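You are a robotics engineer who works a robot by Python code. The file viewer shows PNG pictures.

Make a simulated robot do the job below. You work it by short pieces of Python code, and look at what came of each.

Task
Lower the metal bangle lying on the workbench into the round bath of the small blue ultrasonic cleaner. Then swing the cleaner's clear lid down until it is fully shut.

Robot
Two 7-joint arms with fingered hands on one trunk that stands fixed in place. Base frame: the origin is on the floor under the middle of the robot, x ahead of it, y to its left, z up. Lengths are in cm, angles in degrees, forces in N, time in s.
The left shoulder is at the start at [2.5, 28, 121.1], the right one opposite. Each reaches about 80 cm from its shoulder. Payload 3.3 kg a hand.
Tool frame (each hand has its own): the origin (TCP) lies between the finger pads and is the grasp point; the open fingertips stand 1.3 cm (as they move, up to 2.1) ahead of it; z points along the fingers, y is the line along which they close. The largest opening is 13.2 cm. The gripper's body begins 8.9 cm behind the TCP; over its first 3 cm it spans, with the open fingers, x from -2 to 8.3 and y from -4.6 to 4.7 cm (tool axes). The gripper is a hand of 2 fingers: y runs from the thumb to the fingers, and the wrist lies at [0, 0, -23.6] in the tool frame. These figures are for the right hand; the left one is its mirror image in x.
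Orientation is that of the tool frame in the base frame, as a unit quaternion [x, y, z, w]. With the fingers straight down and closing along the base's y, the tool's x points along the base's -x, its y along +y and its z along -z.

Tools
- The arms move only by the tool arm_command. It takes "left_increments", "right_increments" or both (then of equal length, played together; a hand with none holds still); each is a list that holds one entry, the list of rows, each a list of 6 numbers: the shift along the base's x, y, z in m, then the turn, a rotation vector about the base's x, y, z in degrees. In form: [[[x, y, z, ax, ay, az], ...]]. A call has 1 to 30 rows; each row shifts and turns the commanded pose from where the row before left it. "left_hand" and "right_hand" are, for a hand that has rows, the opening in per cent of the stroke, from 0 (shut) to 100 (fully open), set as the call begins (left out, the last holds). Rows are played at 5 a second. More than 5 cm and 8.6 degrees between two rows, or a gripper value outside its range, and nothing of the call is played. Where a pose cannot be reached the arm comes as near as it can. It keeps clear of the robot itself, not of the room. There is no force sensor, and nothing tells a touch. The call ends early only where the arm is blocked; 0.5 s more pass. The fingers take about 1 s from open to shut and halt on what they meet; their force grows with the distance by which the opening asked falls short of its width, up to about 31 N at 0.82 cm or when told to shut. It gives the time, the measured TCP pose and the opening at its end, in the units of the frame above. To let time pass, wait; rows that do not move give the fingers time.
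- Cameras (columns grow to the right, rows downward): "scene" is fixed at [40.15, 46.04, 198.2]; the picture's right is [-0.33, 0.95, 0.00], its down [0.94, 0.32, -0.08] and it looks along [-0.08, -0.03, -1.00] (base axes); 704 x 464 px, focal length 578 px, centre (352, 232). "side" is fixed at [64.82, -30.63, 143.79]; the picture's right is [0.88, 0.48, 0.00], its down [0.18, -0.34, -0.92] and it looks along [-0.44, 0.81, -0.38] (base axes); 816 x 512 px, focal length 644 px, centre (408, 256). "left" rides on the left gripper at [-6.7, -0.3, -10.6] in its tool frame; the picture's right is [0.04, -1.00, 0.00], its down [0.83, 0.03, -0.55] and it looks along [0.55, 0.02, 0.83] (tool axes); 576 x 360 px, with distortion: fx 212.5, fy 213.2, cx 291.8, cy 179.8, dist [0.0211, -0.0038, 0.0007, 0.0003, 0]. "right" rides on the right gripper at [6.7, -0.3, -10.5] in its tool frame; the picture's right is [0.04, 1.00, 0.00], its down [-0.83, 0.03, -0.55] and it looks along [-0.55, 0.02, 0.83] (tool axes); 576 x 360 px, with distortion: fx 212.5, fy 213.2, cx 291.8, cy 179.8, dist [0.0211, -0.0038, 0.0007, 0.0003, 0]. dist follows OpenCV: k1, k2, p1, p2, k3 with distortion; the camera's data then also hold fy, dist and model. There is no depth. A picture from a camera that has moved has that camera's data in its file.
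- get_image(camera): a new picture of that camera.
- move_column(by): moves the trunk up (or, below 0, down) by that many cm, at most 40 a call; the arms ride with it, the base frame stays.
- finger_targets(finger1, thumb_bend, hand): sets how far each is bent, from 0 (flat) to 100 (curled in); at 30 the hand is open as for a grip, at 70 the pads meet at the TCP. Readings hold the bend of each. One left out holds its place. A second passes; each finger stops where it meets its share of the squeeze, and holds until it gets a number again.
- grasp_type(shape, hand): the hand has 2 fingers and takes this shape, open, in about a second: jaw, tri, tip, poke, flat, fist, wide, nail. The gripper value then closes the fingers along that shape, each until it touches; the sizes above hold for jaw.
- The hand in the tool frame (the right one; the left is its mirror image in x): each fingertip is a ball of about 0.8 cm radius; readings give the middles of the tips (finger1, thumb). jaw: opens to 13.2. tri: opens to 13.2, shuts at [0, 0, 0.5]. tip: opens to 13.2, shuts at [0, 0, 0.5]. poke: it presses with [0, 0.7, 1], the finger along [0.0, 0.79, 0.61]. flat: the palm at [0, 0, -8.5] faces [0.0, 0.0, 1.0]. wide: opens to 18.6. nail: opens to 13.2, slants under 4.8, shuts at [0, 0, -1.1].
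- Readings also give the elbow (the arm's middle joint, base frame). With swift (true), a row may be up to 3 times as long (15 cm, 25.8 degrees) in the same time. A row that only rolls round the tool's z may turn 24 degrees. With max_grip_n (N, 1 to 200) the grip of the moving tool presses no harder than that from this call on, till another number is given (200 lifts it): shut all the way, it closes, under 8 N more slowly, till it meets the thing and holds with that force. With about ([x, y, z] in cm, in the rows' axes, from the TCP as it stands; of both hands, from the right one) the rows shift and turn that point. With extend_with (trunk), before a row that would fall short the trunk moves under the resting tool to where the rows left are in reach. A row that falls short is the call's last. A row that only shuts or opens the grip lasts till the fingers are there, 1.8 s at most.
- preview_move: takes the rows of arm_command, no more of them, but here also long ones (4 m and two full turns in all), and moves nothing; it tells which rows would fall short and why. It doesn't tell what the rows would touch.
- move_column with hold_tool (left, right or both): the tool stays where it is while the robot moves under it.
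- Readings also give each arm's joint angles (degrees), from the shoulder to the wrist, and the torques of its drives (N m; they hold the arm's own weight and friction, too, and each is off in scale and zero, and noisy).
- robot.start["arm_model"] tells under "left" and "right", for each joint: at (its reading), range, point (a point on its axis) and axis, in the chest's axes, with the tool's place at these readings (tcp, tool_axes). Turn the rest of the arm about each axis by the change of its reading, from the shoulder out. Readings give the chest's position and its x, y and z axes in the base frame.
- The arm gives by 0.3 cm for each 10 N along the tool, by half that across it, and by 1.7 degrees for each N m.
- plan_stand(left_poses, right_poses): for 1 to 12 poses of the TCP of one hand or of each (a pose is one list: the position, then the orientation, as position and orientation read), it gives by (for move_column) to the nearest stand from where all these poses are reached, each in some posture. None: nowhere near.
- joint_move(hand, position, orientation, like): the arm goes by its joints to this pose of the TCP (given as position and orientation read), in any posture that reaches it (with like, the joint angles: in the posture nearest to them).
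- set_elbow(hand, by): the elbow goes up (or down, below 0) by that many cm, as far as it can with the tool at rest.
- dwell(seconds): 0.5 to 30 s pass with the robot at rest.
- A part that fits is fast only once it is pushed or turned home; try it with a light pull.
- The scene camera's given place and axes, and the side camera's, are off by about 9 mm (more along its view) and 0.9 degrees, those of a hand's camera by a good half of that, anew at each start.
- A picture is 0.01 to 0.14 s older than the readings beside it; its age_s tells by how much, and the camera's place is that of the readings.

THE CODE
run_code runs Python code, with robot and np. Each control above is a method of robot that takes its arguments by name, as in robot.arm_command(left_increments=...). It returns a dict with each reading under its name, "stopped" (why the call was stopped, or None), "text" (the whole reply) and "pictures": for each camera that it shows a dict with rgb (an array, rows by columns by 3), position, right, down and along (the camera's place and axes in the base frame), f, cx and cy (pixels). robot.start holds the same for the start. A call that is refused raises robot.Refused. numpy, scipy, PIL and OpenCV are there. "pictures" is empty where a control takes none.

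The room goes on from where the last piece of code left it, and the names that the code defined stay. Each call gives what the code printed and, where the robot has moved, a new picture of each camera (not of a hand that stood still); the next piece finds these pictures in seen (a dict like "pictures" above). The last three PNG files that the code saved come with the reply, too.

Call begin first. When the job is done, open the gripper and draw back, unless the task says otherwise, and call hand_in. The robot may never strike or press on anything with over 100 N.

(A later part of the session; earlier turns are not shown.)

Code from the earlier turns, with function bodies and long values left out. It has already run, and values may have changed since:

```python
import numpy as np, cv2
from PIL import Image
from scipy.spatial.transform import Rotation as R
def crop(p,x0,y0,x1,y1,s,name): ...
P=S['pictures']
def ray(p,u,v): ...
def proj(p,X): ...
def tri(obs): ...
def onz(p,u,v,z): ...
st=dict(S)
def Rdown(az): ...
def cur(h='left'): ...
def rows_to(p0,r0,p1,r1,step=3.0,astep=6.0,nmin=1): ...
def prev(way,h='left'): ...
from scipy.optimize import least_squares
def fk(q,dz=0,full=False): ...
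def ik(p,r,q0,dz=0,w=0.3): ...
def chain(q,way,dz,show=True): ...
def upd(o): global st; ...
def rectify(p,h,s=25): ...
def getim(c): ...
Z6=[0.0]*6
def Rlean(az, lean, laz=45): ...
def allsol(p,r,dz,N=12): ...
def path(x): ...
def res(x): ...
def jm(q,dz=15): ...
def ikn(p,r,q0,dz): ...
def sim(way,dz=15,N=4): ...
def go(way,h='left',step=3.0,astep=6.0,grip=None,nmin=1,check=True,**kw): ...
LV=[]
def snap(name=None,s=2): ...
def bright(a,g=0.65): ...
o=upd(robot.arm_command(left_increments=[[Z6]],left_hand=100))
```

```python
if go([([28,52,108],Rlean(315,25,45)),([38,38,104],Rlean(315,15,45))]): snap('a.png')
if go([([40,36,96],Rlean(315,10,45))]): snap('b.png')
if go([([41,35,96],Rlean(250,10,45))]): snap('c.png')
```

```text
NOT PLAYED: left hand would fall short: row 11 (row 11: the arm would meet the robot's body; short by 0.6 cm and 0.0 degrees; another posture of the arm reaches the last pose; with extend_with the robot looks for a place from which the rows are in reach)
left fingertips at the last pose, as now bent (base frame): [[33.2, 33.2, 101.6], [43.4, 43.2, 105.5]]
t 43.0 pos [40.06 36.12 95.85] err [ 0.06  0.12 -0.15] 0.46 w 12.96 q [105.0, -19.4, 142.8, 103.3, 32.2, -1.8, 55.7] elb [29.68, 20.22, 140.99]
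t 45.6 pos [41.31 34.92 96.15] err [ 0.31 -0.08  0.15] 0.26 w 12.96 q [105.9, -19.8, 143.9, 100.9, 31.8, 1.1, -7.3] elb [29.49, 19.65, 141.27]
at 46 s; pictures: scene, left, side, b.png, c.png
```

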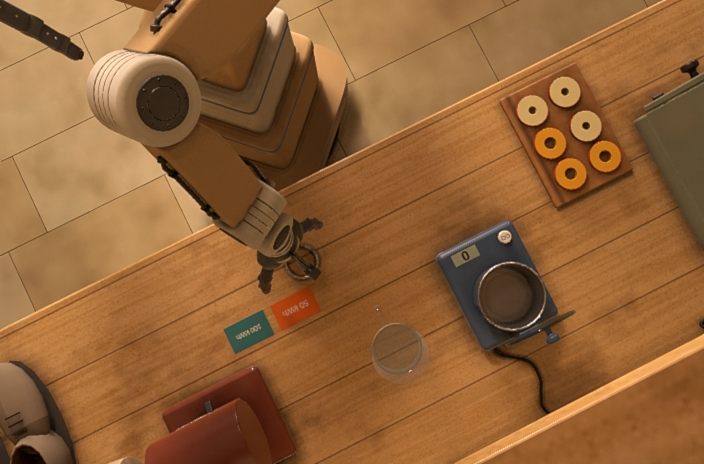

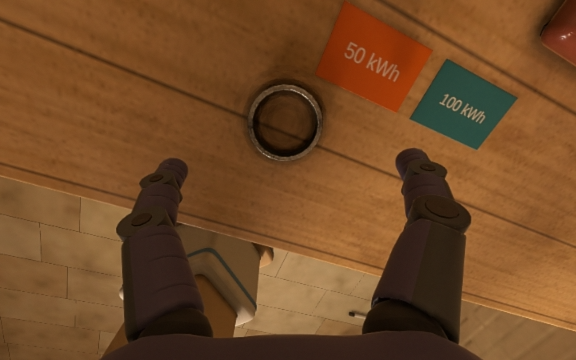

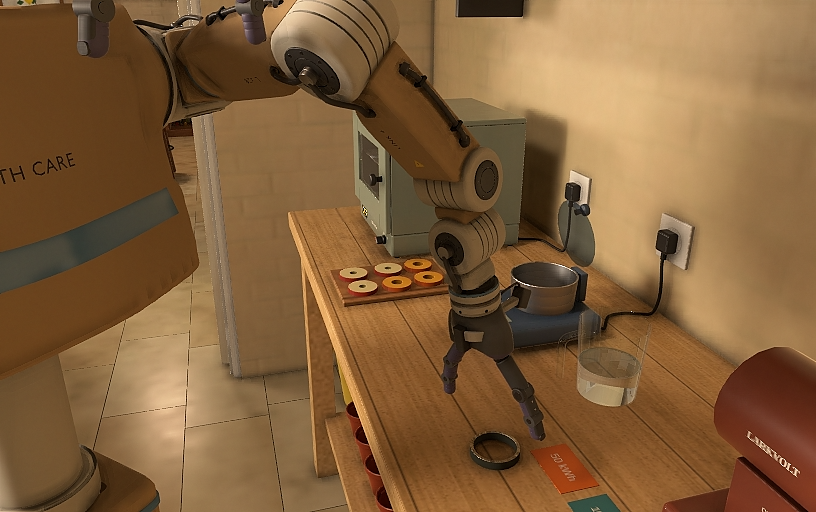

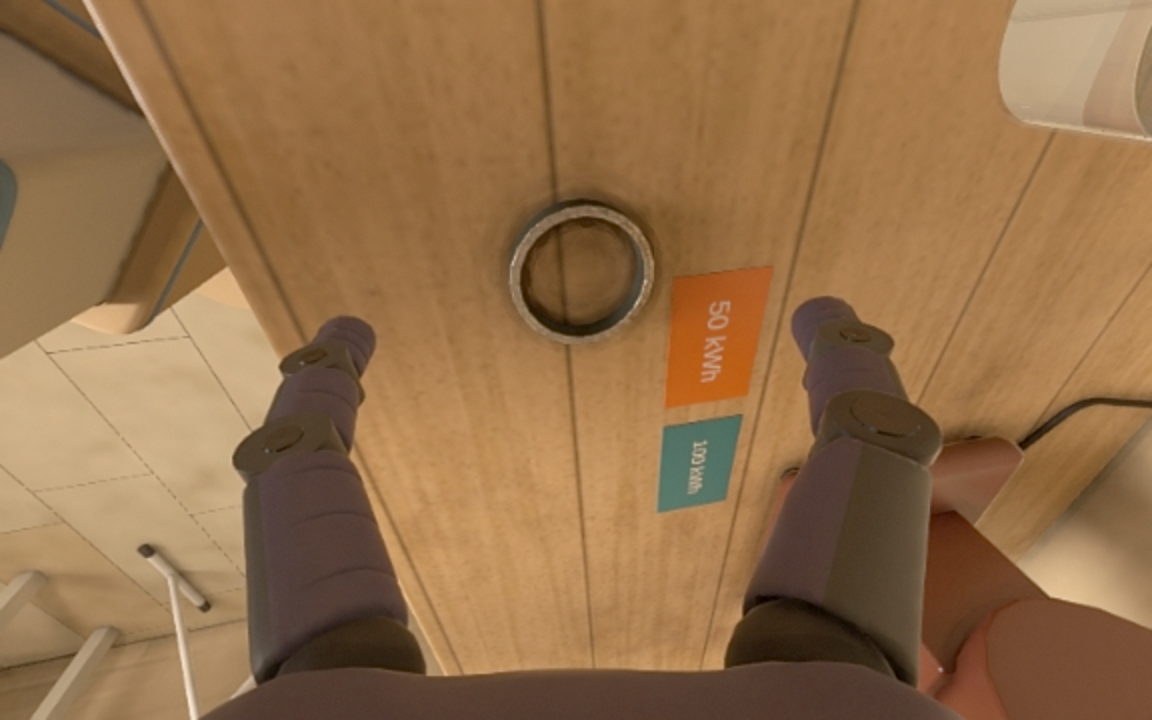

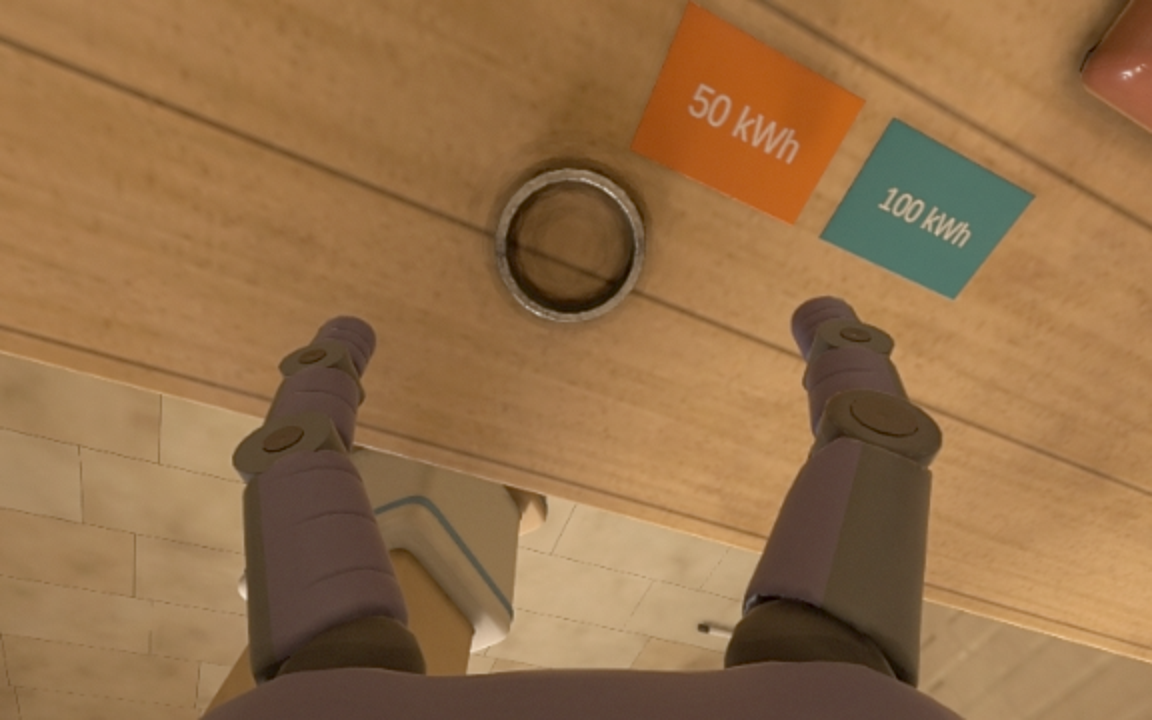

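```python
_go=go
def go(*a_,**k):
    o=_go(*a_,**k)
    if o is None or o['stopped']: raise RuntimeError('move not done')
    return o
A_=np.hstack([P['side']['rgb'][300:420,545:665],seen['side']['rgb'][300:420,545:665]]);B_=np.hstack([P['scene']['rgb'][285:405,340:460],seen['scene']['rgb'][285:405,340:460]])
Image.fromarray(bright(np.vstack([A_,B_]))).resize((960,960),Image.BICUBIC).save('a.png')
obs={
'GO':{0:(511,573),1:(497,426),2:(742,320),3:(540,333),4:(436,220),5:(444,102)},
'zero':{0:(604,590),1:(615,429),2:(776,175),3:(657,286),4:(545,313),5:(471,273)},
'dTL':{0:(575,571),1:(579,412),2:(746,224),3:(614,286),4:(524,275),5:(483,224)},
'dTR':{0:(636,579),1:(652,412),2:(763,116),3:(691,251),4:(585,323),5:(497,312)},
'dBR':{0:(635,612),1:(653,446),2:(814,117),3:(704,284),4:(565,351),5:(461,318)},
'dBL':{0:(572,603),1:(578,446),2:(788,228),3:(627,318),4:(503,303),5:(442,230)},
'head':{0:(534,291),2:(294,301),5:(1037,225)},
'stem':{0:(531,309),1:(516,10),2:(322,307),5:(992,233)},
'c1':{1:(1029,470),4:(749,520),5:(484,551),6:(773,266),7:(692,1)},
'c2':{1:(1044,552),4:(720,567),5:(430,578),6:(673,277),7:(631,149)},
'c3':{5:(499,602),6:(752,399),7:(865,100)},
'c4':{5:(449,628),6:(666,407),7:(795,224)},
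'g1':{6:(742,414),7:(895,118),5:(500,609)},'g2':{6:(664,426),7:(820,237),5:(452,634)},'g3':{6:(725,501),7:(1035,195)},'g4':{6:(657,513),7:(955,299)},
}
def corr(p,x,dv=None):
    q=dict(p);Rc=np.stack([p['right'],p['down'],p['along']],1)
    Rn=Rc@R.from_rotvec(x[3:6],degrees=True).as_matrix();pos=np.array(p['position'])+Rc@x[:3]
    if dv is not None:
        Rn=R.from_rotvec(dv[3:],degrees=True).as_matrix()@Rn;pos=pos+dv[:3]
    q['position']=pos;q['right'],q['down'],q['along']=Rn.T
    return q
def px(U): return (np.array(U,float)+0.5)/2-0.5
names=list(obs)
X0=np.array([tri([(LV[i],*px(U)) for i,U in obs[k].items()])[0] for k in names])
NV=len(LV)
def fres(x):
    cams=[corr(LV[i],x[:6],x[6+6*i:12+6*i]) for i in range(NV)];X=x[6+6*NV:].reshape(-1,3);r=[]
    for j,k in enumerate(names):
        for i,U in obs[k].items(): r.append((proj(cams[i],X[j])[0]-px(U))/0.5)
    r.append(x[:3]/0.4);r.append(x[3:6]/0.5)
    r.append((x[6:6+6*NV].reshape(-1,6)/[.06,.06,.06,.15,.15,.15]).ravel())
    return np.concatenate(r)
s=least_squares(fres,np.r_[np.zeros(6+6*NV),X0.ravel()])
XC=s.x[:6];DV=s.x[6:6+6*NV].reshape(-1,6);print('cam',XC.round(2),'rms',np.sqrt(np.mean(s.fun**2)));print(DV.round(2))
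cov=np.linalg.inv(s.jac.T@s.jac);sdv=np.sqrt(np.diag(cov));print(sdv[:6].round(2))
PT={k:X for k,X in zip(names,s.x[6+6*NV:].reshape(-1,3))}
for j,k in enumerate(names): print(k,PT[k].round(2),X0[j],sdv[6+6*NV+3*j:][:3].round(2))
CV=[corr(LV[i],XC,DV[i]) for i in range(NV)]
for i in (6,7):
    tips=LV[i]['tr'].apply(np.array(LV[i]['tips']))+LV[i]['tp'];print((proj(CV[i],tips)*2+.5).round(0),(proj(LV[i],tips)*2+.5).round(0))
```

```text
cam [ 0.25  0.17 -0.57 -0.33 -0.38 -0.06] rms 0.6850341520825899
[[-0.03 -0.02 -0.01 -0.09  0.05  0.09]
 [-0.01  0.01  0.07  0.01  0.01  0.01]
 [-0.02 -0.02  0.01 -0.01  0.02  0.01]
 [ 0.02  0.    0.    0.01 -0.07  0.  ]
 [ 0.01 -0.02  0.    0.01 -0.02 -0.06]
 [ 0.02  0.04 -0.06 -0.    0.06 -0.04]
 [ 0.03  0.   -0.01  0.06  0.04  0.03]
 [-0.02  0.   -0.   -0.04  0.    0.  ]]
[0.07 0.13 0.13 0.18 0.15 0.14]
GO [25.5  70.9  93.46] [25.75 71.2  93.13] [0.07 0.13 0.25]
zero [31.06 65.05 92.94] [31.26 65.39 92.66] [0.08 0.1  0.24]
dTL [30.05 67.56 93.09] [30.26 67.88 92.81] [0.08 0.11 0.24]
dTR [33.61 64.02 93.1 ] [33.79 64.37 92.78] [0.09 0.09 0.24]
dBR [32.08 62.51 92.9 ] [32.27 62.85 92.59] [0.08 0.09 0.24]
dBL [28.53 66.03 92.93] [28.74 66.35 92.7 ] [0.07 0.1  0.24]
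head [ 40.6   78.9  110.08] [ 40.93  79.29 109.63] [0.15 0.17 0.16]
stem [ 39.42  77.64 109.57] [ 39.76  78.14 109.14] [0.14 0.16 0.16]
c1 [49.59 42.71 87.93] [49.86 42.81 87.13] [0.11 0.07 0.22]
c2 [45.78 38.95 87.92] [46.06 39.05 87.18] [0.1  0.08 0.23]
c3 [55.13 36.91 88.6 ] [55.74 36.9  87.51] [0.19 0.1  0.27]
c4 [51.79 33.03 88.02] [52.1  33.02 87.13] [0.17 0.12 0.28]
g1 [56.61 35.62 87.97] [57.05 35.6  87.04] [0.22 0.11 0.29]
g2 [52.9  31.9  87.87] [53.33 31.82 86.87] [0.18 0.14 0.3 ]
g3 [62.36 29.79 88.15] [62.68 29.68 87.35] [0.44 0.23 0.42]
g4 [58.82 25.92 88.  ] [59.02 25.83 87.24] [0.34 0.27 0.4 ]
[[345. 336.]
 [820. 321.]] [[341. 343.]
 [836. 327.]]
[[351. 341.]
 [823. 325.]] [[345. 349.]
 [837. 332.]]
at 46 s; pictures: a.png
```

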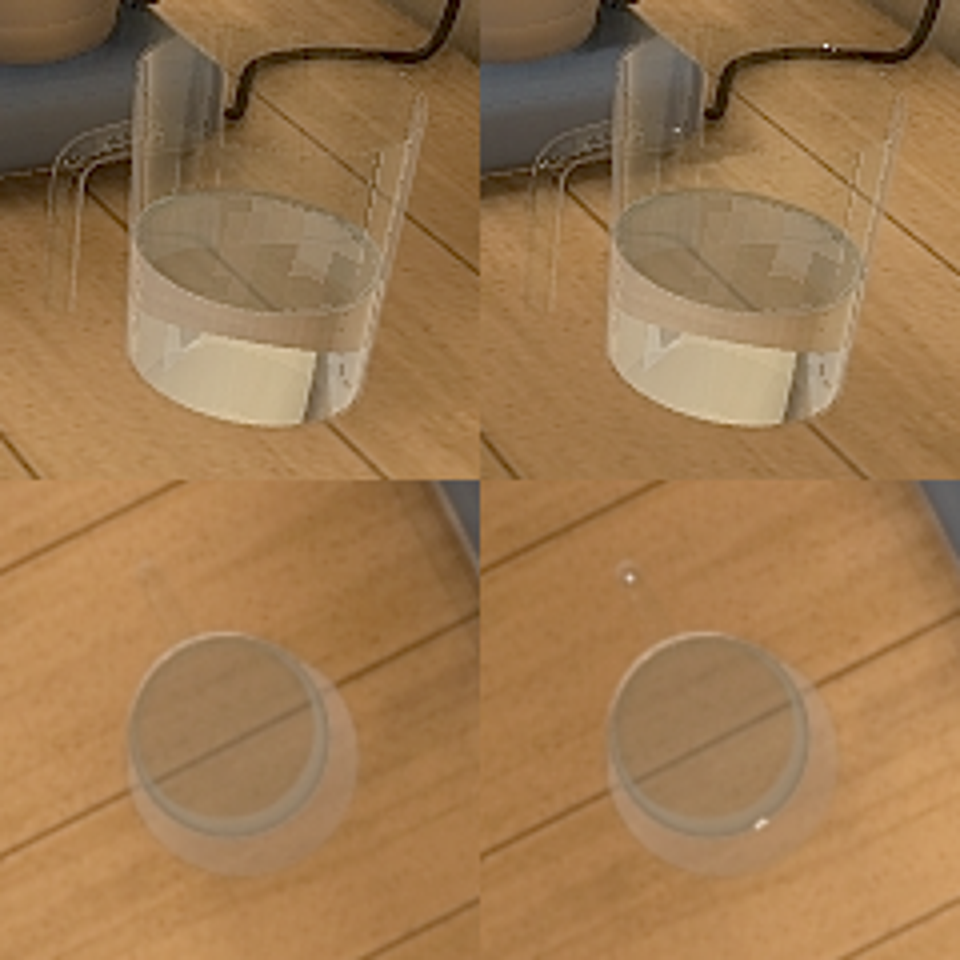

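```python
tipm=np.mean([LV[i]['tips'] for i in range(8)],0);print(tipm)
def fres2(x):
    r=[fres(x)];X=x[6+6*NV:].reshape(-1,3)
    c=corr(LV[6],x[:6]);tips=LV[6]['tr'].apply(tipm)+LV[6]['tp']
    r.append(((proj(c,tips)-px([(347,343),(821,325)]))/1.2).ravel())
    z=X[8:,2];r.append((z-z.mean())/0.03)
    z=X[1:6,2];r.append((z-z.mean())/0.03)
    return np.concatenate(r)
s=least_squares(fres2,s.x)
XC=s.x[:6];DV=s.x[6:6+6*NV].reshape(-1,6);print('cam',XC.round(2),'rms',np.sqrt(np.mean(s.fun**2)))
sdv=np.sqrt(np.diag(np.linalg.inv(s.jac.T@s.jac)))
PT={k:X for k,X in zip(names,s.x[6+6*NV:].reshape(-1,3))}
for j,k in enumerate(names): print(k,PT[k].round(2),sdv[6+6*NV+3*j:][:3].round(2))
CV=[corr(LV[i],XC,DV[i]) for i in range(NV)]
def fitc(data,x0,fixz=None):
    def f(x):
        z=x[2] if fixz is None else fixz
        return np.array([np.linalg.norm(onz(CV[i] if isinstance(i,int) else i,*px(U),z)[:2]-x[:2])-x[3] for i,L in data.items() for U in L])
    s=least_squares(f,x0);print(s.x.round(2),'rms',np.sqrt(np.mean(s.fun**2)).round(3));return s.x
rimout={1:[(466,272),(661,265),(565,176),(560,364)],2:[(482,205),(548,119),(658,245),(598,332)],3:[(415,125),(530,253),(639,110)],4:[(741,130),(635,252),(518,105)],5:[(569,210),(685,62),(761,165),(645,312)],0:[(503,462),(642,450),(578,385),(565,523)]}
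RIM=fitc(rimout,[36,74,98,6])
floor={1:[(501,295),(645,292),(575,229)],2:[(545,185),(625,288),(575,138)],3:[(477,160),(560,67)],4:[(678,160),(592,63)],5:[(686,170),(600,279),(640,93)],0:[(534,475),(590,418)]}
FL=fitc(floor,[36,74,93,5.6])
bo={6:[(509,275),(655,268),(582,205),(578,344)],7:[(495,245),(645,243),(570,168),(568,322)],1:[(1125,650),(1004,622),(1075,696),(1042,578)]}
BO=fitc(bo,[42,36,89,3.3])
bi={6:[(521,275),(644,268),(582,217),(578,334)],7:[(507,245),(633,243),(570,181),(568,311)]}
BI=fitc(bi,[42,36,BO[2],2.8],BO[2])
def circ(c,r,u=(1,0,0),v=(0,1,0),N=60):
    t=np.linspace(0,2*np.pi,N);return np.array(c)+r*(np.outer(np.cos(t),u)+np.outer(np.sin(t),v))
def overlay(cam,curves,box=None,s=4,dots=True):
    im=bright(cam['rgb']);im=cv2.resize(im,None,fx=s,fy=s,interpolation=cv2.INTER_CUBIC)
    for k,C in enumerate(curves):
        col=[(0,255,0),(255,0,0),(0,255,255),(255,255,0),(255,0,255)][k%5]
        for u,v in (proj(cam,C)+0.5)*s-0.5:
            if abs(u)<1e4 and abs(v)<1e4: cv2.circle(im,(int(round(u)),int(round(v))),1,col,-1)
    if box: im=im[box[1]*s:box[3]*s,box[0]*s:box[2]*s]
    return im
cs=[circ(RIM[:3],RIM[3]),circ(FL[:3],FL[3])]
Image.fromarray(np.vstack([np.hstack([overlay(CV[1],cs,(220,70,350,200)),overlay(CV[2],cs,(225,45,355,175))]),np.hstack([overlay(CV[4],cs,(250,0,380,130)),overlay(CV[5],cs,(260,28,390,158))])])).save('a.png')
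zb=PT['c1'][2]
cs=[circ(BO[:3],BO[3]),circ([*BI[:2],BO[2]],BI[3]),circ([*BI[:2],zb],BI[3])]
Image.fromarray(np.vstack([np.hstack([overlay(CV[6],cs,(245,90,335,180),6),overlay(CV[7],cs,(240,75,330,165),6)]),np.hstack([overlay(CV[1],cs,(486,270,576,360),6),overlay(CV[4],cs,(300,260,390,350),6)])])).save('b.png')
```

```text
[[-0.02  7.39  0.47]
 [-0.01 -7.41  0.43]]
cam [ 0.27  0.06 -0.5  -0.29 -0.46  0.01] rms 0.7658604038854877
GO [25.53 71.06 93.2 ] [0.06 0.09 0.19]
zero [31.12 65.16 92.72] [0.06 0.06 0.16]
dTL [30.11 67.71 92.73] [0.05 0.07 0.16]
dTR [33.7  64.13 92.73] [0.06 0.06 0.16]
dBR [32.14 62.59 92.71] [0.06 0.06 0.16]
dBL [28.57 66.15 92.72] [0.05 0.06 0.16]
head [ 40.76  79.1  109.93] [0.1  0.13 0.09]
stem [ 39.58  77.83 109.43] [0.09 0.11 0.09]
c1 [49.65 42.77 87.76] [0.1  0.07 0.17]
c2 [45.81 39.01 87.76] [0.08 0.07 0.17]
c3 [55.65 36.81 87.8 ] [0.14 0.09 0.17]
c4 [51.87 33.04 87.77] [0.12 0.1  0.17]
g1 [56.7  35.64 87.76] [0.15 0.09 0.17]
g2 [52.9  31.96 87.76] [0.13 0.11 0.17]
g3 [62.63 29.69 87.77] [0.19 0.14 0.17]
g4 [58.91 25.88 87.77] [0.17 0.15 0.17]
[35.92 74.2  97.98  6.11] rms 0.095
[35.76 74.03 93.29  5.15] rms 0.11
[41.82 36.3  88.91  3.34] rms 0.044
[41.77 36.32 88.09  2.81] rms 0.017
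at 46 s; pictures: a.png, b.png
```

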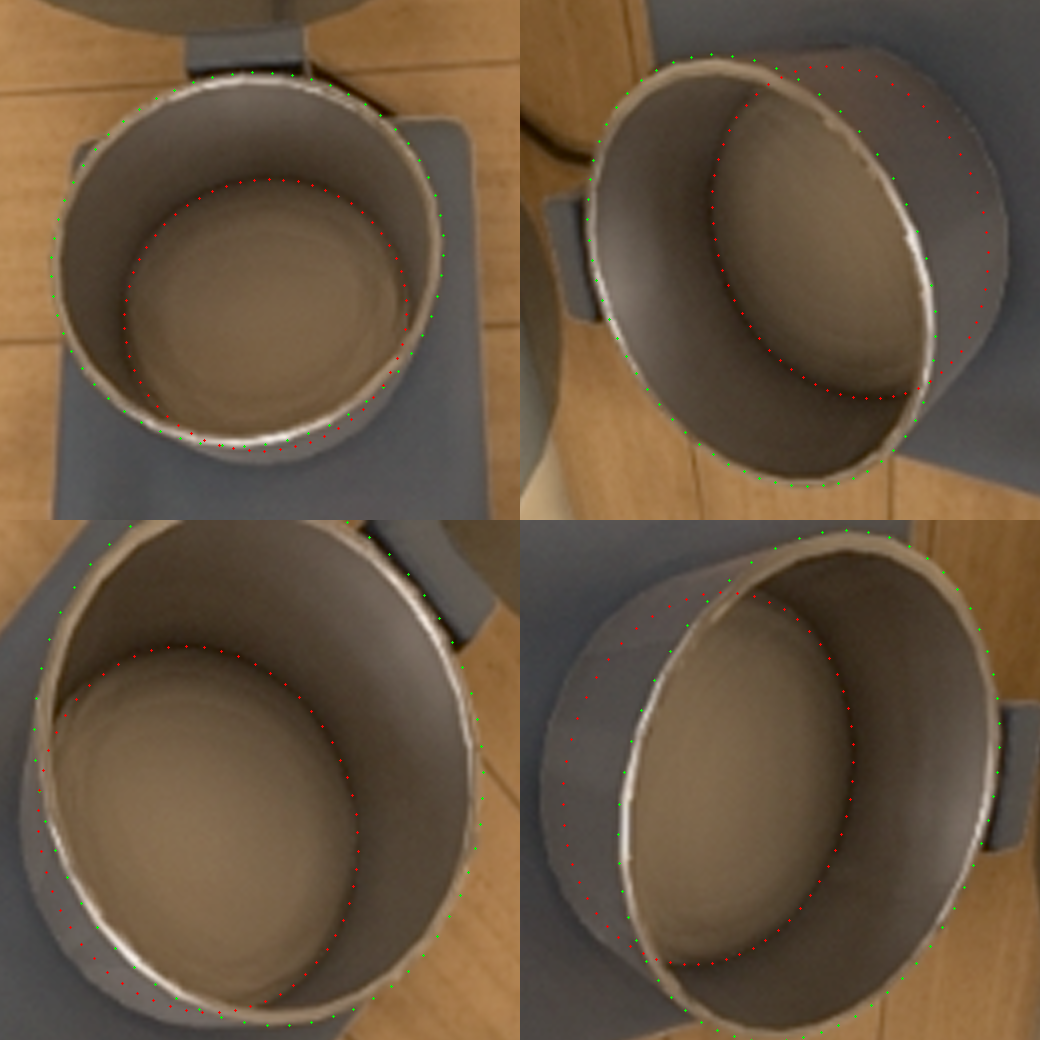

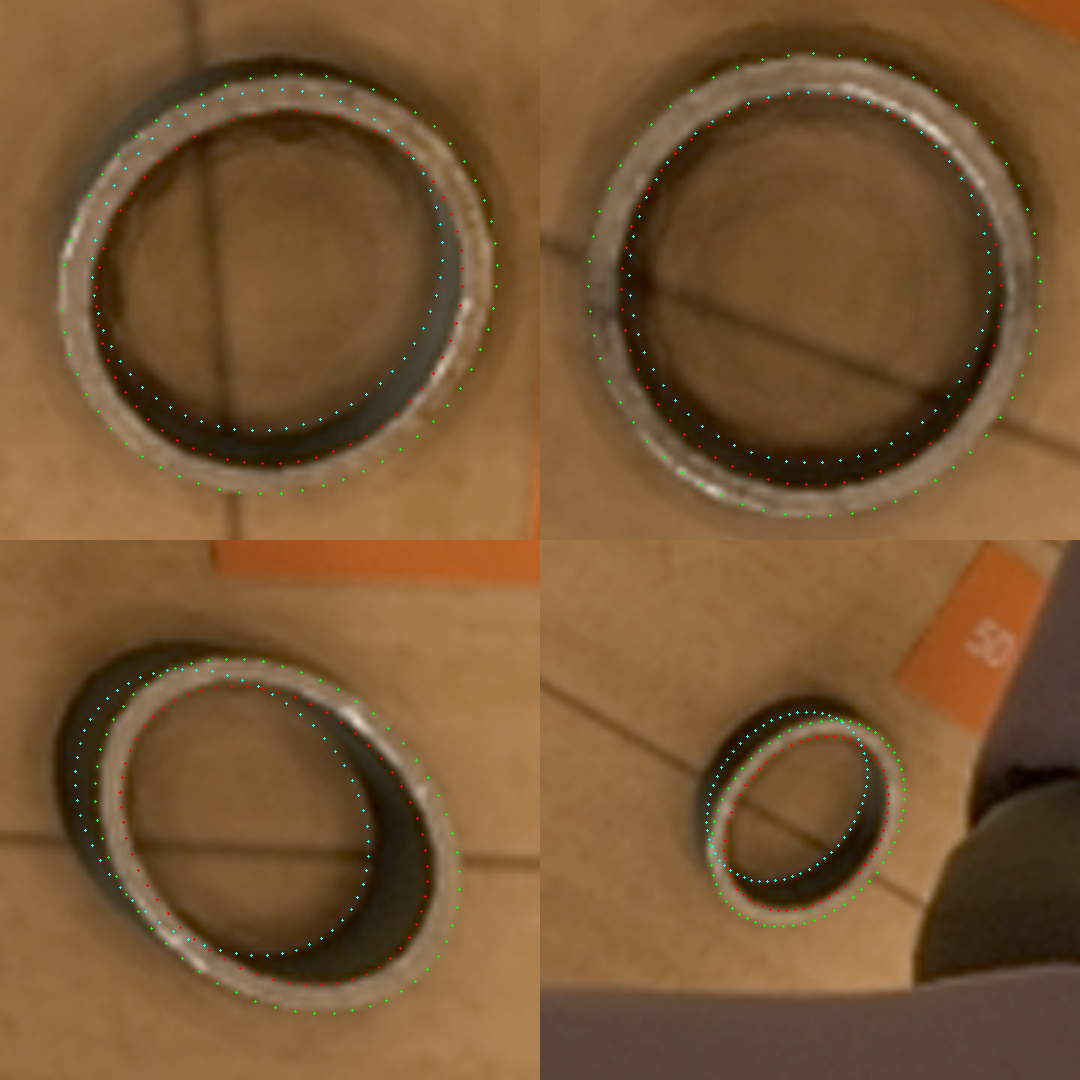

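```python
o=upd(robot.arm_command(left_increments=[[Z6]],left_hand=4))
go([([42,39,96],Rdown(180)),([42,39,96],Rdown(110))],astep=8)
i=snap('b.png');c=corr(LV[i],XC);print(st['left_fingertips'],st['left_bend'])
sp=getim('side')
im=rectify(sp,'left',50);Image.fromarray(im).save('a.png')
for dz in (15,8,0):
    print(dz);_=chain(np.array([100,-10,135,95,35,0,-80.]),[([42,39.4,88.2],Rdown(180)),([42,39.4,103],Rdown(180)),([33,58,104],Rlean(160,15,70)),([36.6,75.2,103],Rlean(145,14,55)),([36.6,75.2,93.8],Rlean(145,14,55))],dz)
```

```text
t 52.4 pos [41.91 39.17 96.06] err [-0.09  0.17  0.06] 0.17 w 0.51 q [90.1, -13.4, 114.9, 80.2, 65.4, 3.8, -137.9] elb [31.12, 23.96, 135.41]
[[0.01, 1.07, 0.52], [-0.03, -1.03, 0.42]] [69.0, 68.0]
15
   [42, 39.4, 88.2] [ 80.  -8. 117.  65.  59.   1. -60.] e 0.0 elbow [ 31.  26. 129.] m 15.0
   [42, 39.4, 103] [108. -11. 127.  89.  56.  17. -78.] e 0.0 elbow [ 31.  25. 143.] m 12.0
   [33, 58, 104] [ 103.    2.  110.  102.   55.   -1. -124.] e 0.0 elbow [ 31.  32. 141.] m 25.0
   [36.6, 75.2, 103] [  95.   50.  135.   28.   51.   34. -130.] e 0.02 elbow [ 20.  52. 135.] m 12.0
   [36.6, 75.2, 93.8] [  76.   49.  147.   21.   44.   27. -129.] e 1.36 elbow [ 19.  51. 129.] m 0.0
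8
   [42, 39.4, 88.2] [ 94. -10. 124.  80.  57.   9. -72.] e 0.0 elbow [ 32.  25. 129.] m 13.0
   [42, 39.4, 103] [120. -11. 128.  92.  57.  27. -80.] e 0.0 elbow [ 29.  25. 141.] m 12.0
   [33, 58, 104] [ 115.    1.  107.  105.   55.    9. -129.] e 0.0 elbow [ 29.  31. 140.] m 24.0
   [36.6, 75.2, 103] [ 109.   47.  123.   33.   57.   37. -129.] e 0.01 elbow [ 20.  51. 133.] m 24.0
   [36.6, 75.2, 93.8] [  91.   51.  141.   26.   47.   35. -133.] e 0.03 elbow [ 20.  52. 127.] m 6.0
0
   [42, 39.4, 88.2] [109. -11. 127.  89.  56.  18. -78.] e 0.0 elbow [ 31.  25. 128.] m 12.0
   [42, 39.4, 103] [131. -10. 128.  91.  59.  39. -79.] e 0.0 elbow [ 26.  25. 138.] m 13.0
   [33, 58, 104] [ 126.   -1.  103.  104.   56.   22. -130.] e 0.0 elbow [ 27.  30. 137.] m 22.0
   [36.6, 75.2, 103] [ 123.   47.  123.   33.   55.   51. -133.] e 0.01 elbow [ 19.  51. 129.] m 24.0
   [36.6, 75.2, 93.8] [ 106.   48.  124.   32.   57.   36. -128.] e 0.01 elbow [ 20.  51. 124.] m 23.0
at 52 s; pictures: scene, left, side, b.png, a.png
```

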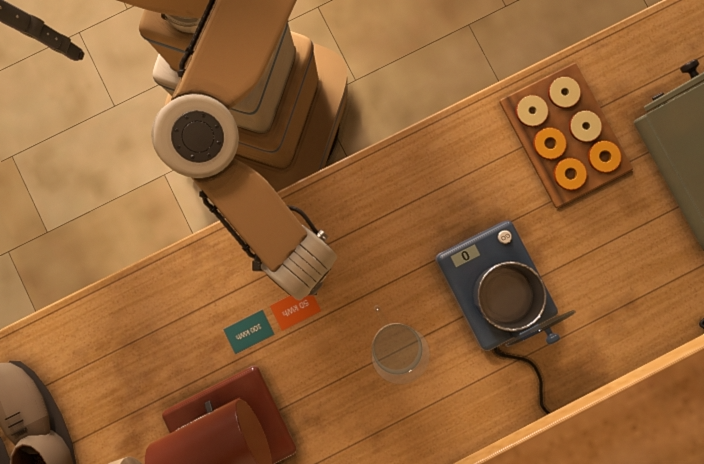

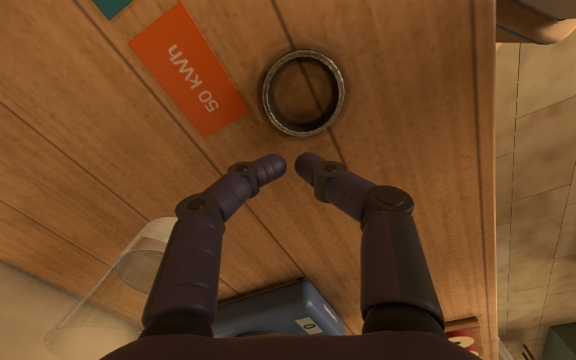

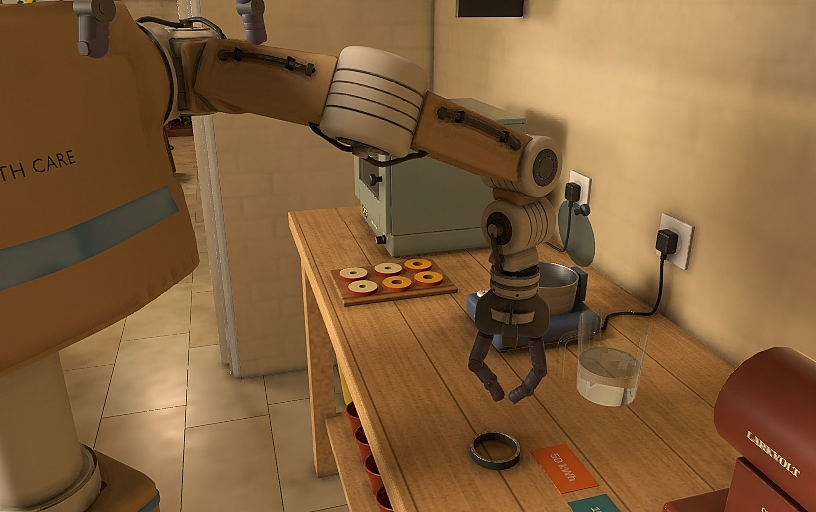

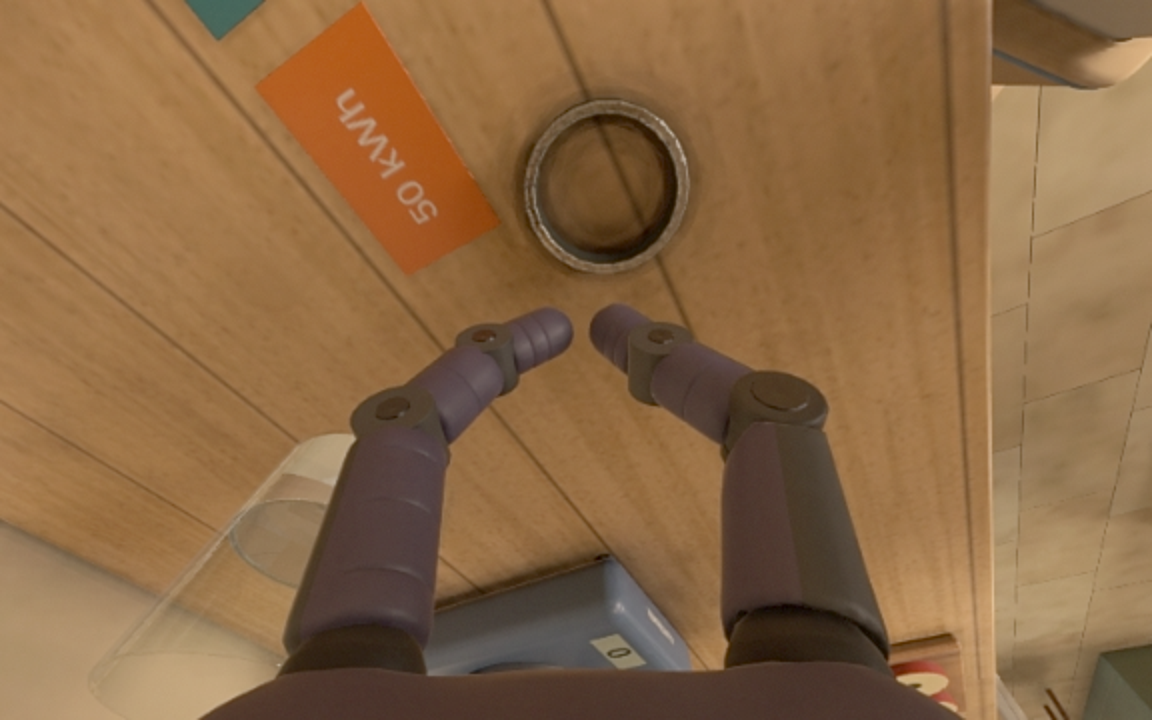

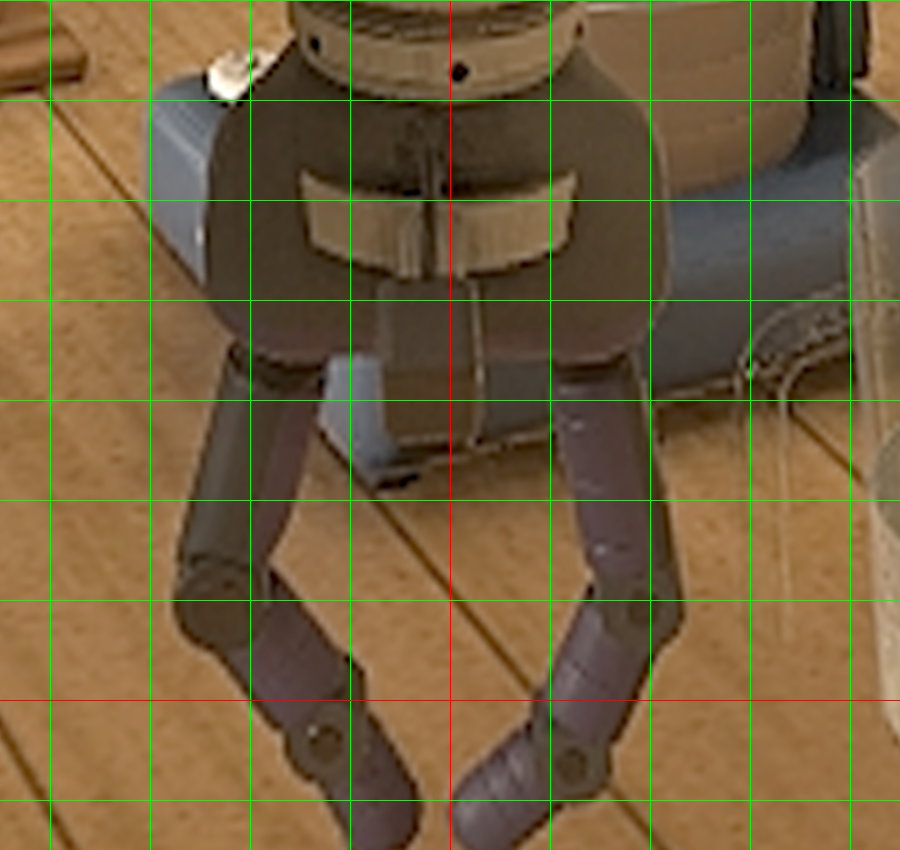

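```python
go([([42,39.4,98],Rdown(180))],astep=8)
o=upd(robot.move_column(by=-12,hold_tool='left'));print(o['stopped'],o['left_position'],o['left_joint angles'],o['chest position'],o['right_position'])
go([([41.8,39.4,92],Rdown(180))],grip=18,step=2)
snap('a.png');print(st['left_fingertips'])
```

```text
t 54.7 pos [41.96 39.26 97.93] err [-0.04 -0.14 -0.07] 0.43 w 0.51 q [98.8, -10.4, 126.4, 84.1, 55.8, 12.1, -74.3] elb [31.08, 25.28, 139.37]
None [41.86, 39.38, 97.95] [116.3, -13.4, 121.4, 92.2, 63.6, 23.9, -77.5] [0.82, 0.21, 124.21] [27.91, 4.15, 130.19]
t 57.9 pos [41.95 39.44 92.01] err [0.15 0.04 0.01] 0.16 w 2.39 q [108.2, -12.3, 123.5, 90.7, 60.1, 16.2, -77.7] elb [30.4, 24.18, 131.27]
[[-0.02, 2.02, 0.46], [0.03, -2.03, 0.59]]
at 58 s; pictures: scene, right, left, side, a.png
```

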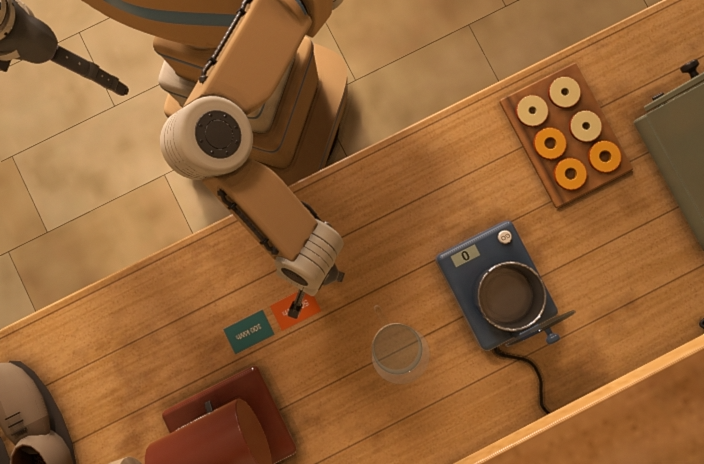

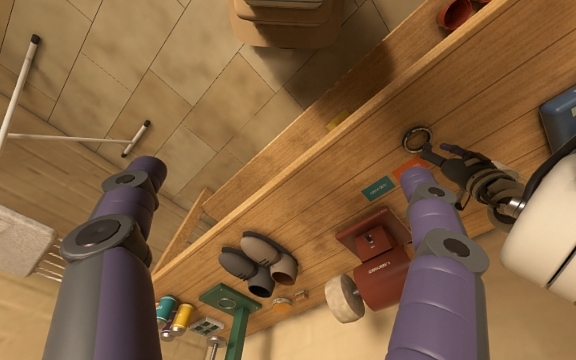

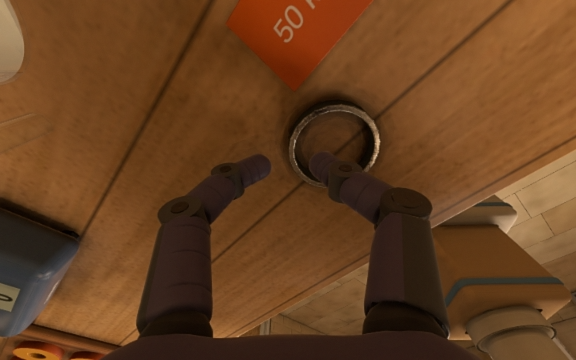

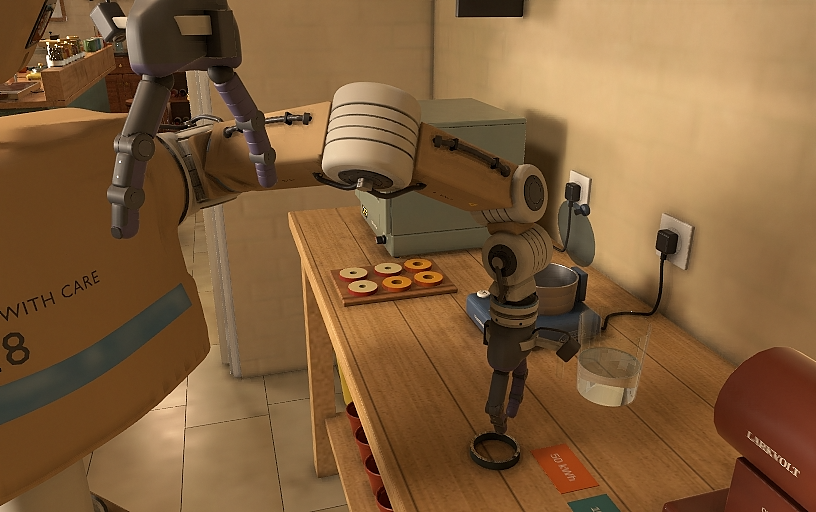

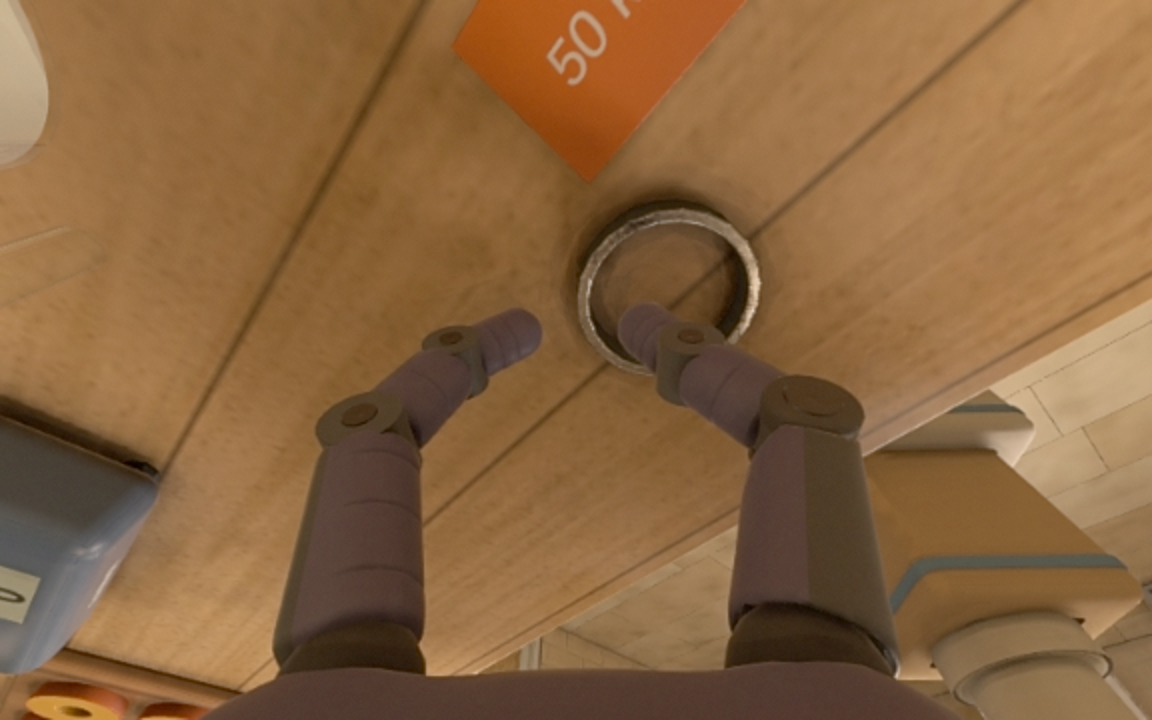

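```python
obs['c1'].update({8:(408,275),9:(453,47)});obs['c2'].update({8:(500,223),9:(591,182)});obs['c3'][8]=(256,87);obs['c4'][8]=(361,1);obs['g1'][8]=(219,41);obs['zero'][8]=(619,652)
NV=len(LV)
s=least_squares(fres2,np.r_[XC,np.zeros(6*NV),np.array([PT[k] for k in names]).ravel()])
XC=s.x[:6];DV=s.x[6:6+6*NV].reshape(-1,6);print('cam',XC.round(2),'rms',np.sqrt(np.mean(s.fun**2)));print(DV.round(2))
sdv=np.sqrt(np.diag(np.linalg.inv(s.jac.T@s.jac)))
PT={k:X for k,X in zip(names,s.x[6+6*NV:].reshape(-1,3))}
for j,k in enumerate(names): print(k,PT[k].round(2),sdv[6+6*NV+3*j:][:3].round(2))
CV=[corr(LV[i],XC,DV[i]) for i in range(NV)]
RIM=fitc(rimout,[36,74,98,6]);FL=fitc(floor,[36,74,93,5.6])
bo.update({8:[(525,188),(690,183),(607,99),(603,274)],9:[(578,298),(761,280),(675,208)]})
BO=fitc(bo,[42,36,89,3.3])
```

```text
cam [ 0.23  0.07 -0.53 -0.37 -0.49  0.05] rms 0.7777390641195882
[[-0.01 -0.05 -0.03 -0.19  0.    0.03]
 [-0.01  0.    0.07 -0.05  0.01 -0.02]
 [-0.05 -0.02 -0.   -0.04  0.08  0.05]
 [ 0.01 -0.01  0.   -0.02 -0.04  0.01]
 [ 0.   -0.01  0.01  0.01 -0.03 -0.06]
 [ 0.03  0.05 -0.04  0.07  0.09  0.02]
 [ 0.03 -0.03 -0.03 -0.01  0.16 -0.03]
 [-0.03 -0.06 -0.01 -0.17  0.03 -0.04]
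 [ 0.02  0.01  0.04  0.05 -0.1   0.01]
 [ 0.02  0.11 -0.01  0.17 -0.03 -0.06]]
GO [25.48 71.02 93.29] [0.05 0.08 0.16]
zero [31.06 65.13 92.79] [0.05 0.06 0.12]
dTL [30.05 67.67 92.8 ] [0.05 0.06 0.12]
dTR [33.63 64.1  92.8 ] [0.05 0.06 0.12]
dBR [32.07 62.57 92.79] [0.05 0.05 0.12]
dBL [28.51 66.12 92.79] [0.05 0.06 0.12]
head [ 40.7   79.02 109.97] [0.09 0.11 0.09]
stem [ 39.52  77.76 109.47] [0.08 0.1  0.09]
c1 [49.6  42.65 87.71] [0.06 0.05 0.12]
c2 [45.78 38.86 87.69] [0.05 0.04 0.12]
c3 [55.6  36.66 87.74] [0.09 0.06 0.13]
c4 [51.84 32.86 87.7 ] [0.08 0.06 0.13]
g1 [56.66 35.51 87.71] [0.1  0.06 0.13]
g2 [52.87 31.79 87.7 ] [0.09 0.08 0.13]
g3 [62.64 29.5  87.71] [0.14 0.1  0.13]
g4 [58.91 25.67 87.71] [0.12 0.11 0.13]
[35.85 74.14 98.05  6.09] rms 0.092
[35.68 73.96 93.38  5.13] rms 0.111
[41.75 36.15 88.85  3.34] rms 0.041
at 58 s; pictures: none, as the robot has not moved
```

```python
go([([41.75,39.2,90.2],Rdown(180))],grip=14,step=1)
go([([41.75,39.2,89.1],Rdown(180))],step=0.4)
print(st['left_fingertips'],st['left_joint torques'])
i=snap('a.png');crop({'rgb':bright(getim('side')['rgb'])},450,390,550,490,9,'b.png')
```

```text
t 58.8 pos [41.59 39.13 90.2 ] err [-0.16 -0.07  0.  ] 0.16 w 1.65 q [105.7, -12.6, 124.2, 90.8, 59.0, 13.7, -77.6] elb [30.7, 24.01, 130.05]
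t 59.6 pos [41.79 39.14 89.39] err [ 0.04 -0.06  0.29] 0.26 w 1.83 q [104.6, -12.1, 124.6, 89.4, 58.4, 13.3, -76.9] elb [30.8, 24.46, 129.38]
[[-0.04, 1.68, 0.52], [0.0, -1.75, 0.53]] [11.64, -0.02, -2.96, -1.12, -0.17, 0.0, 0.05]
at 60 s; pictures: scene, left, side, a.png, b.png
```

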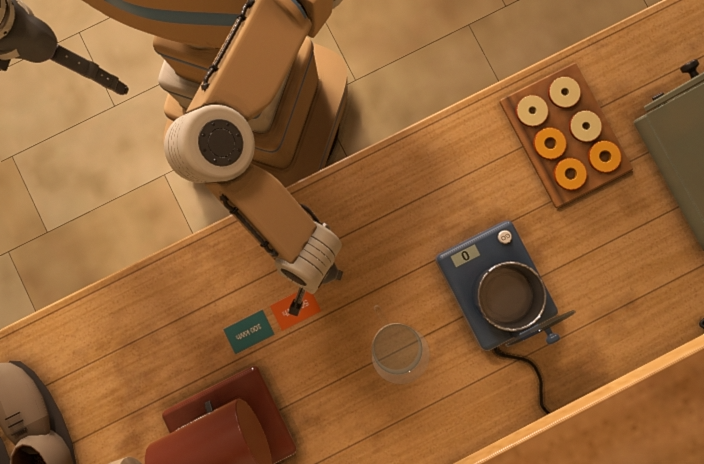

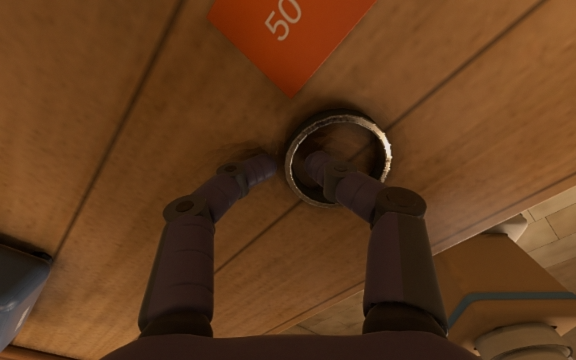

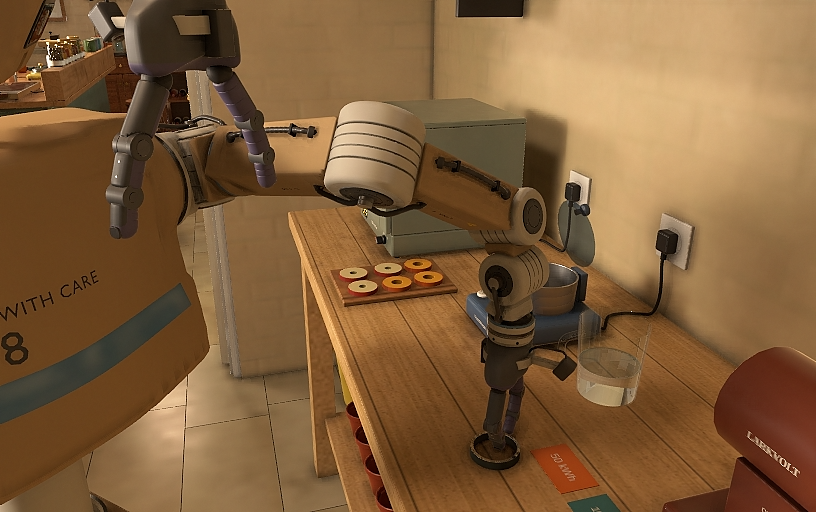

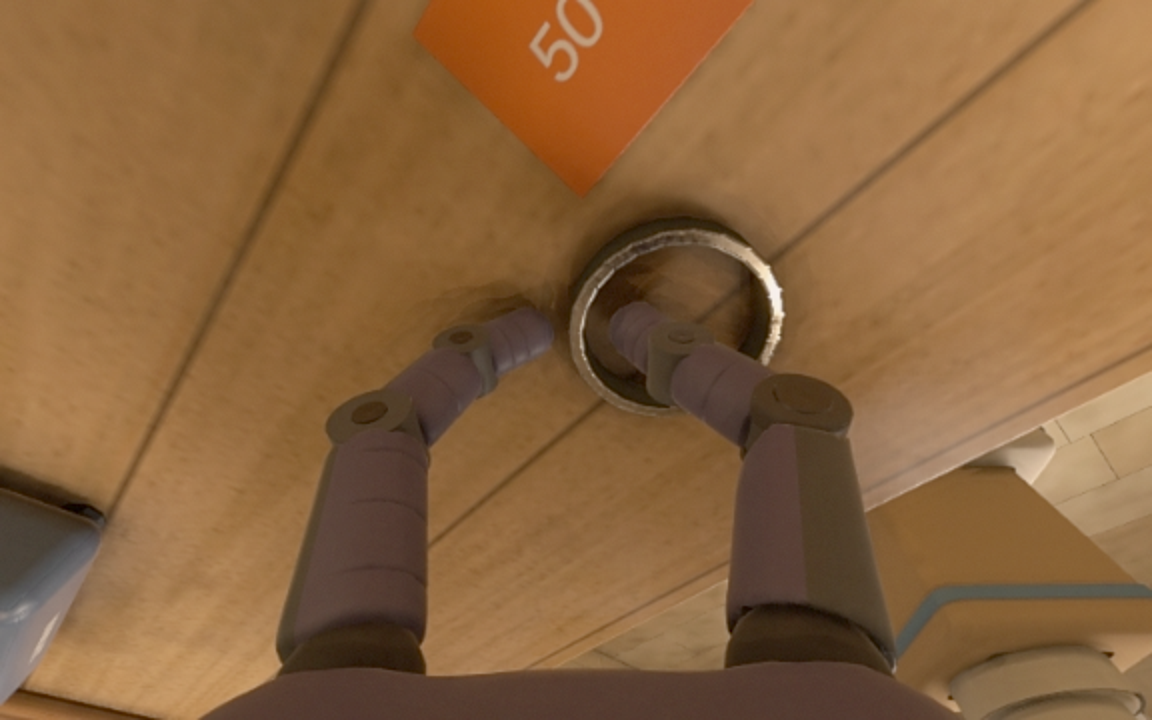

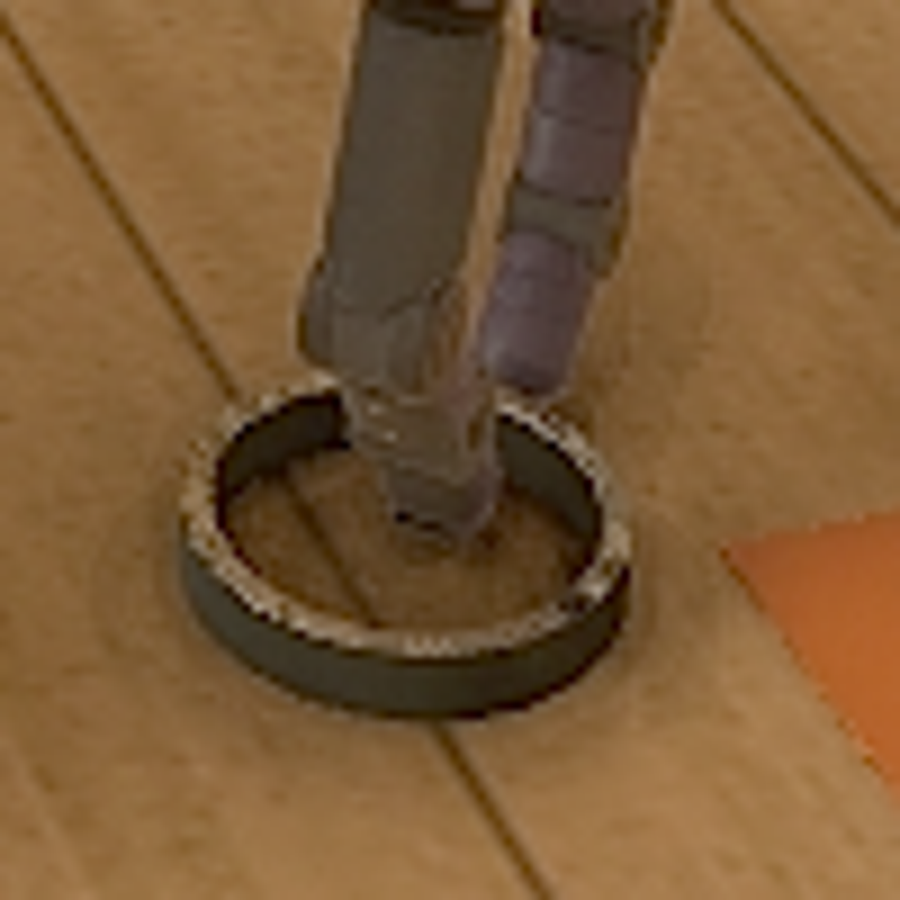

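```python
def rd(o): print(o['time_s'],o['left_position'],o['left_orientation'],o['left_gripper_width'],o['left_fingertips'],o['left_joint torques'],o['stopped'])
def nudge(d,rot=(0,0,0),pad=1,**kw):
    o=upd(robot.arm_command(left_increments=[[[d[0]/100,d[1]/100,d[2]/100,*map(float,rot)]]+[Z6]*pad],**kw));rd(o);return o
rd(upd(robot.dwell(seconds=0.5)))
nudge((0,0,-0.15))
nudge((0,0,-0.15))
```

```text
60.1 [41.8, 39.15, 89.37] [-0.001, 1.0, 0.002, 0.0] 1.92 [[-0.04, 1.68, 0.52], [-0.04, -1.75, 0.37]] [12.24, -0.73, -3.19, -1.65, -0.36, -0.39, 0.05] None
60.7 [41.81, 39.16, 89.36] [0.0, 1.0, 0.001, 0.0] 1.93 [[-0.04, 1.68, 0.52], [-0.04, -1.75, 0.37]] [10.95, -0.11, -2.64, -1.49, -0.66, -0.46, 0.01] None
61.2 [41.8, 39.12, 89.36] [0.0, 1.0, 0.0, 0.001] 1.94 [[-0.04, 1.68, 0.52], [0.01, -1.66, 0.39]] [9.07, 0.0, -2.0, -0.73, -0.58, -0.12, 0.05] None
at 61 s; pictures: scene, side
```

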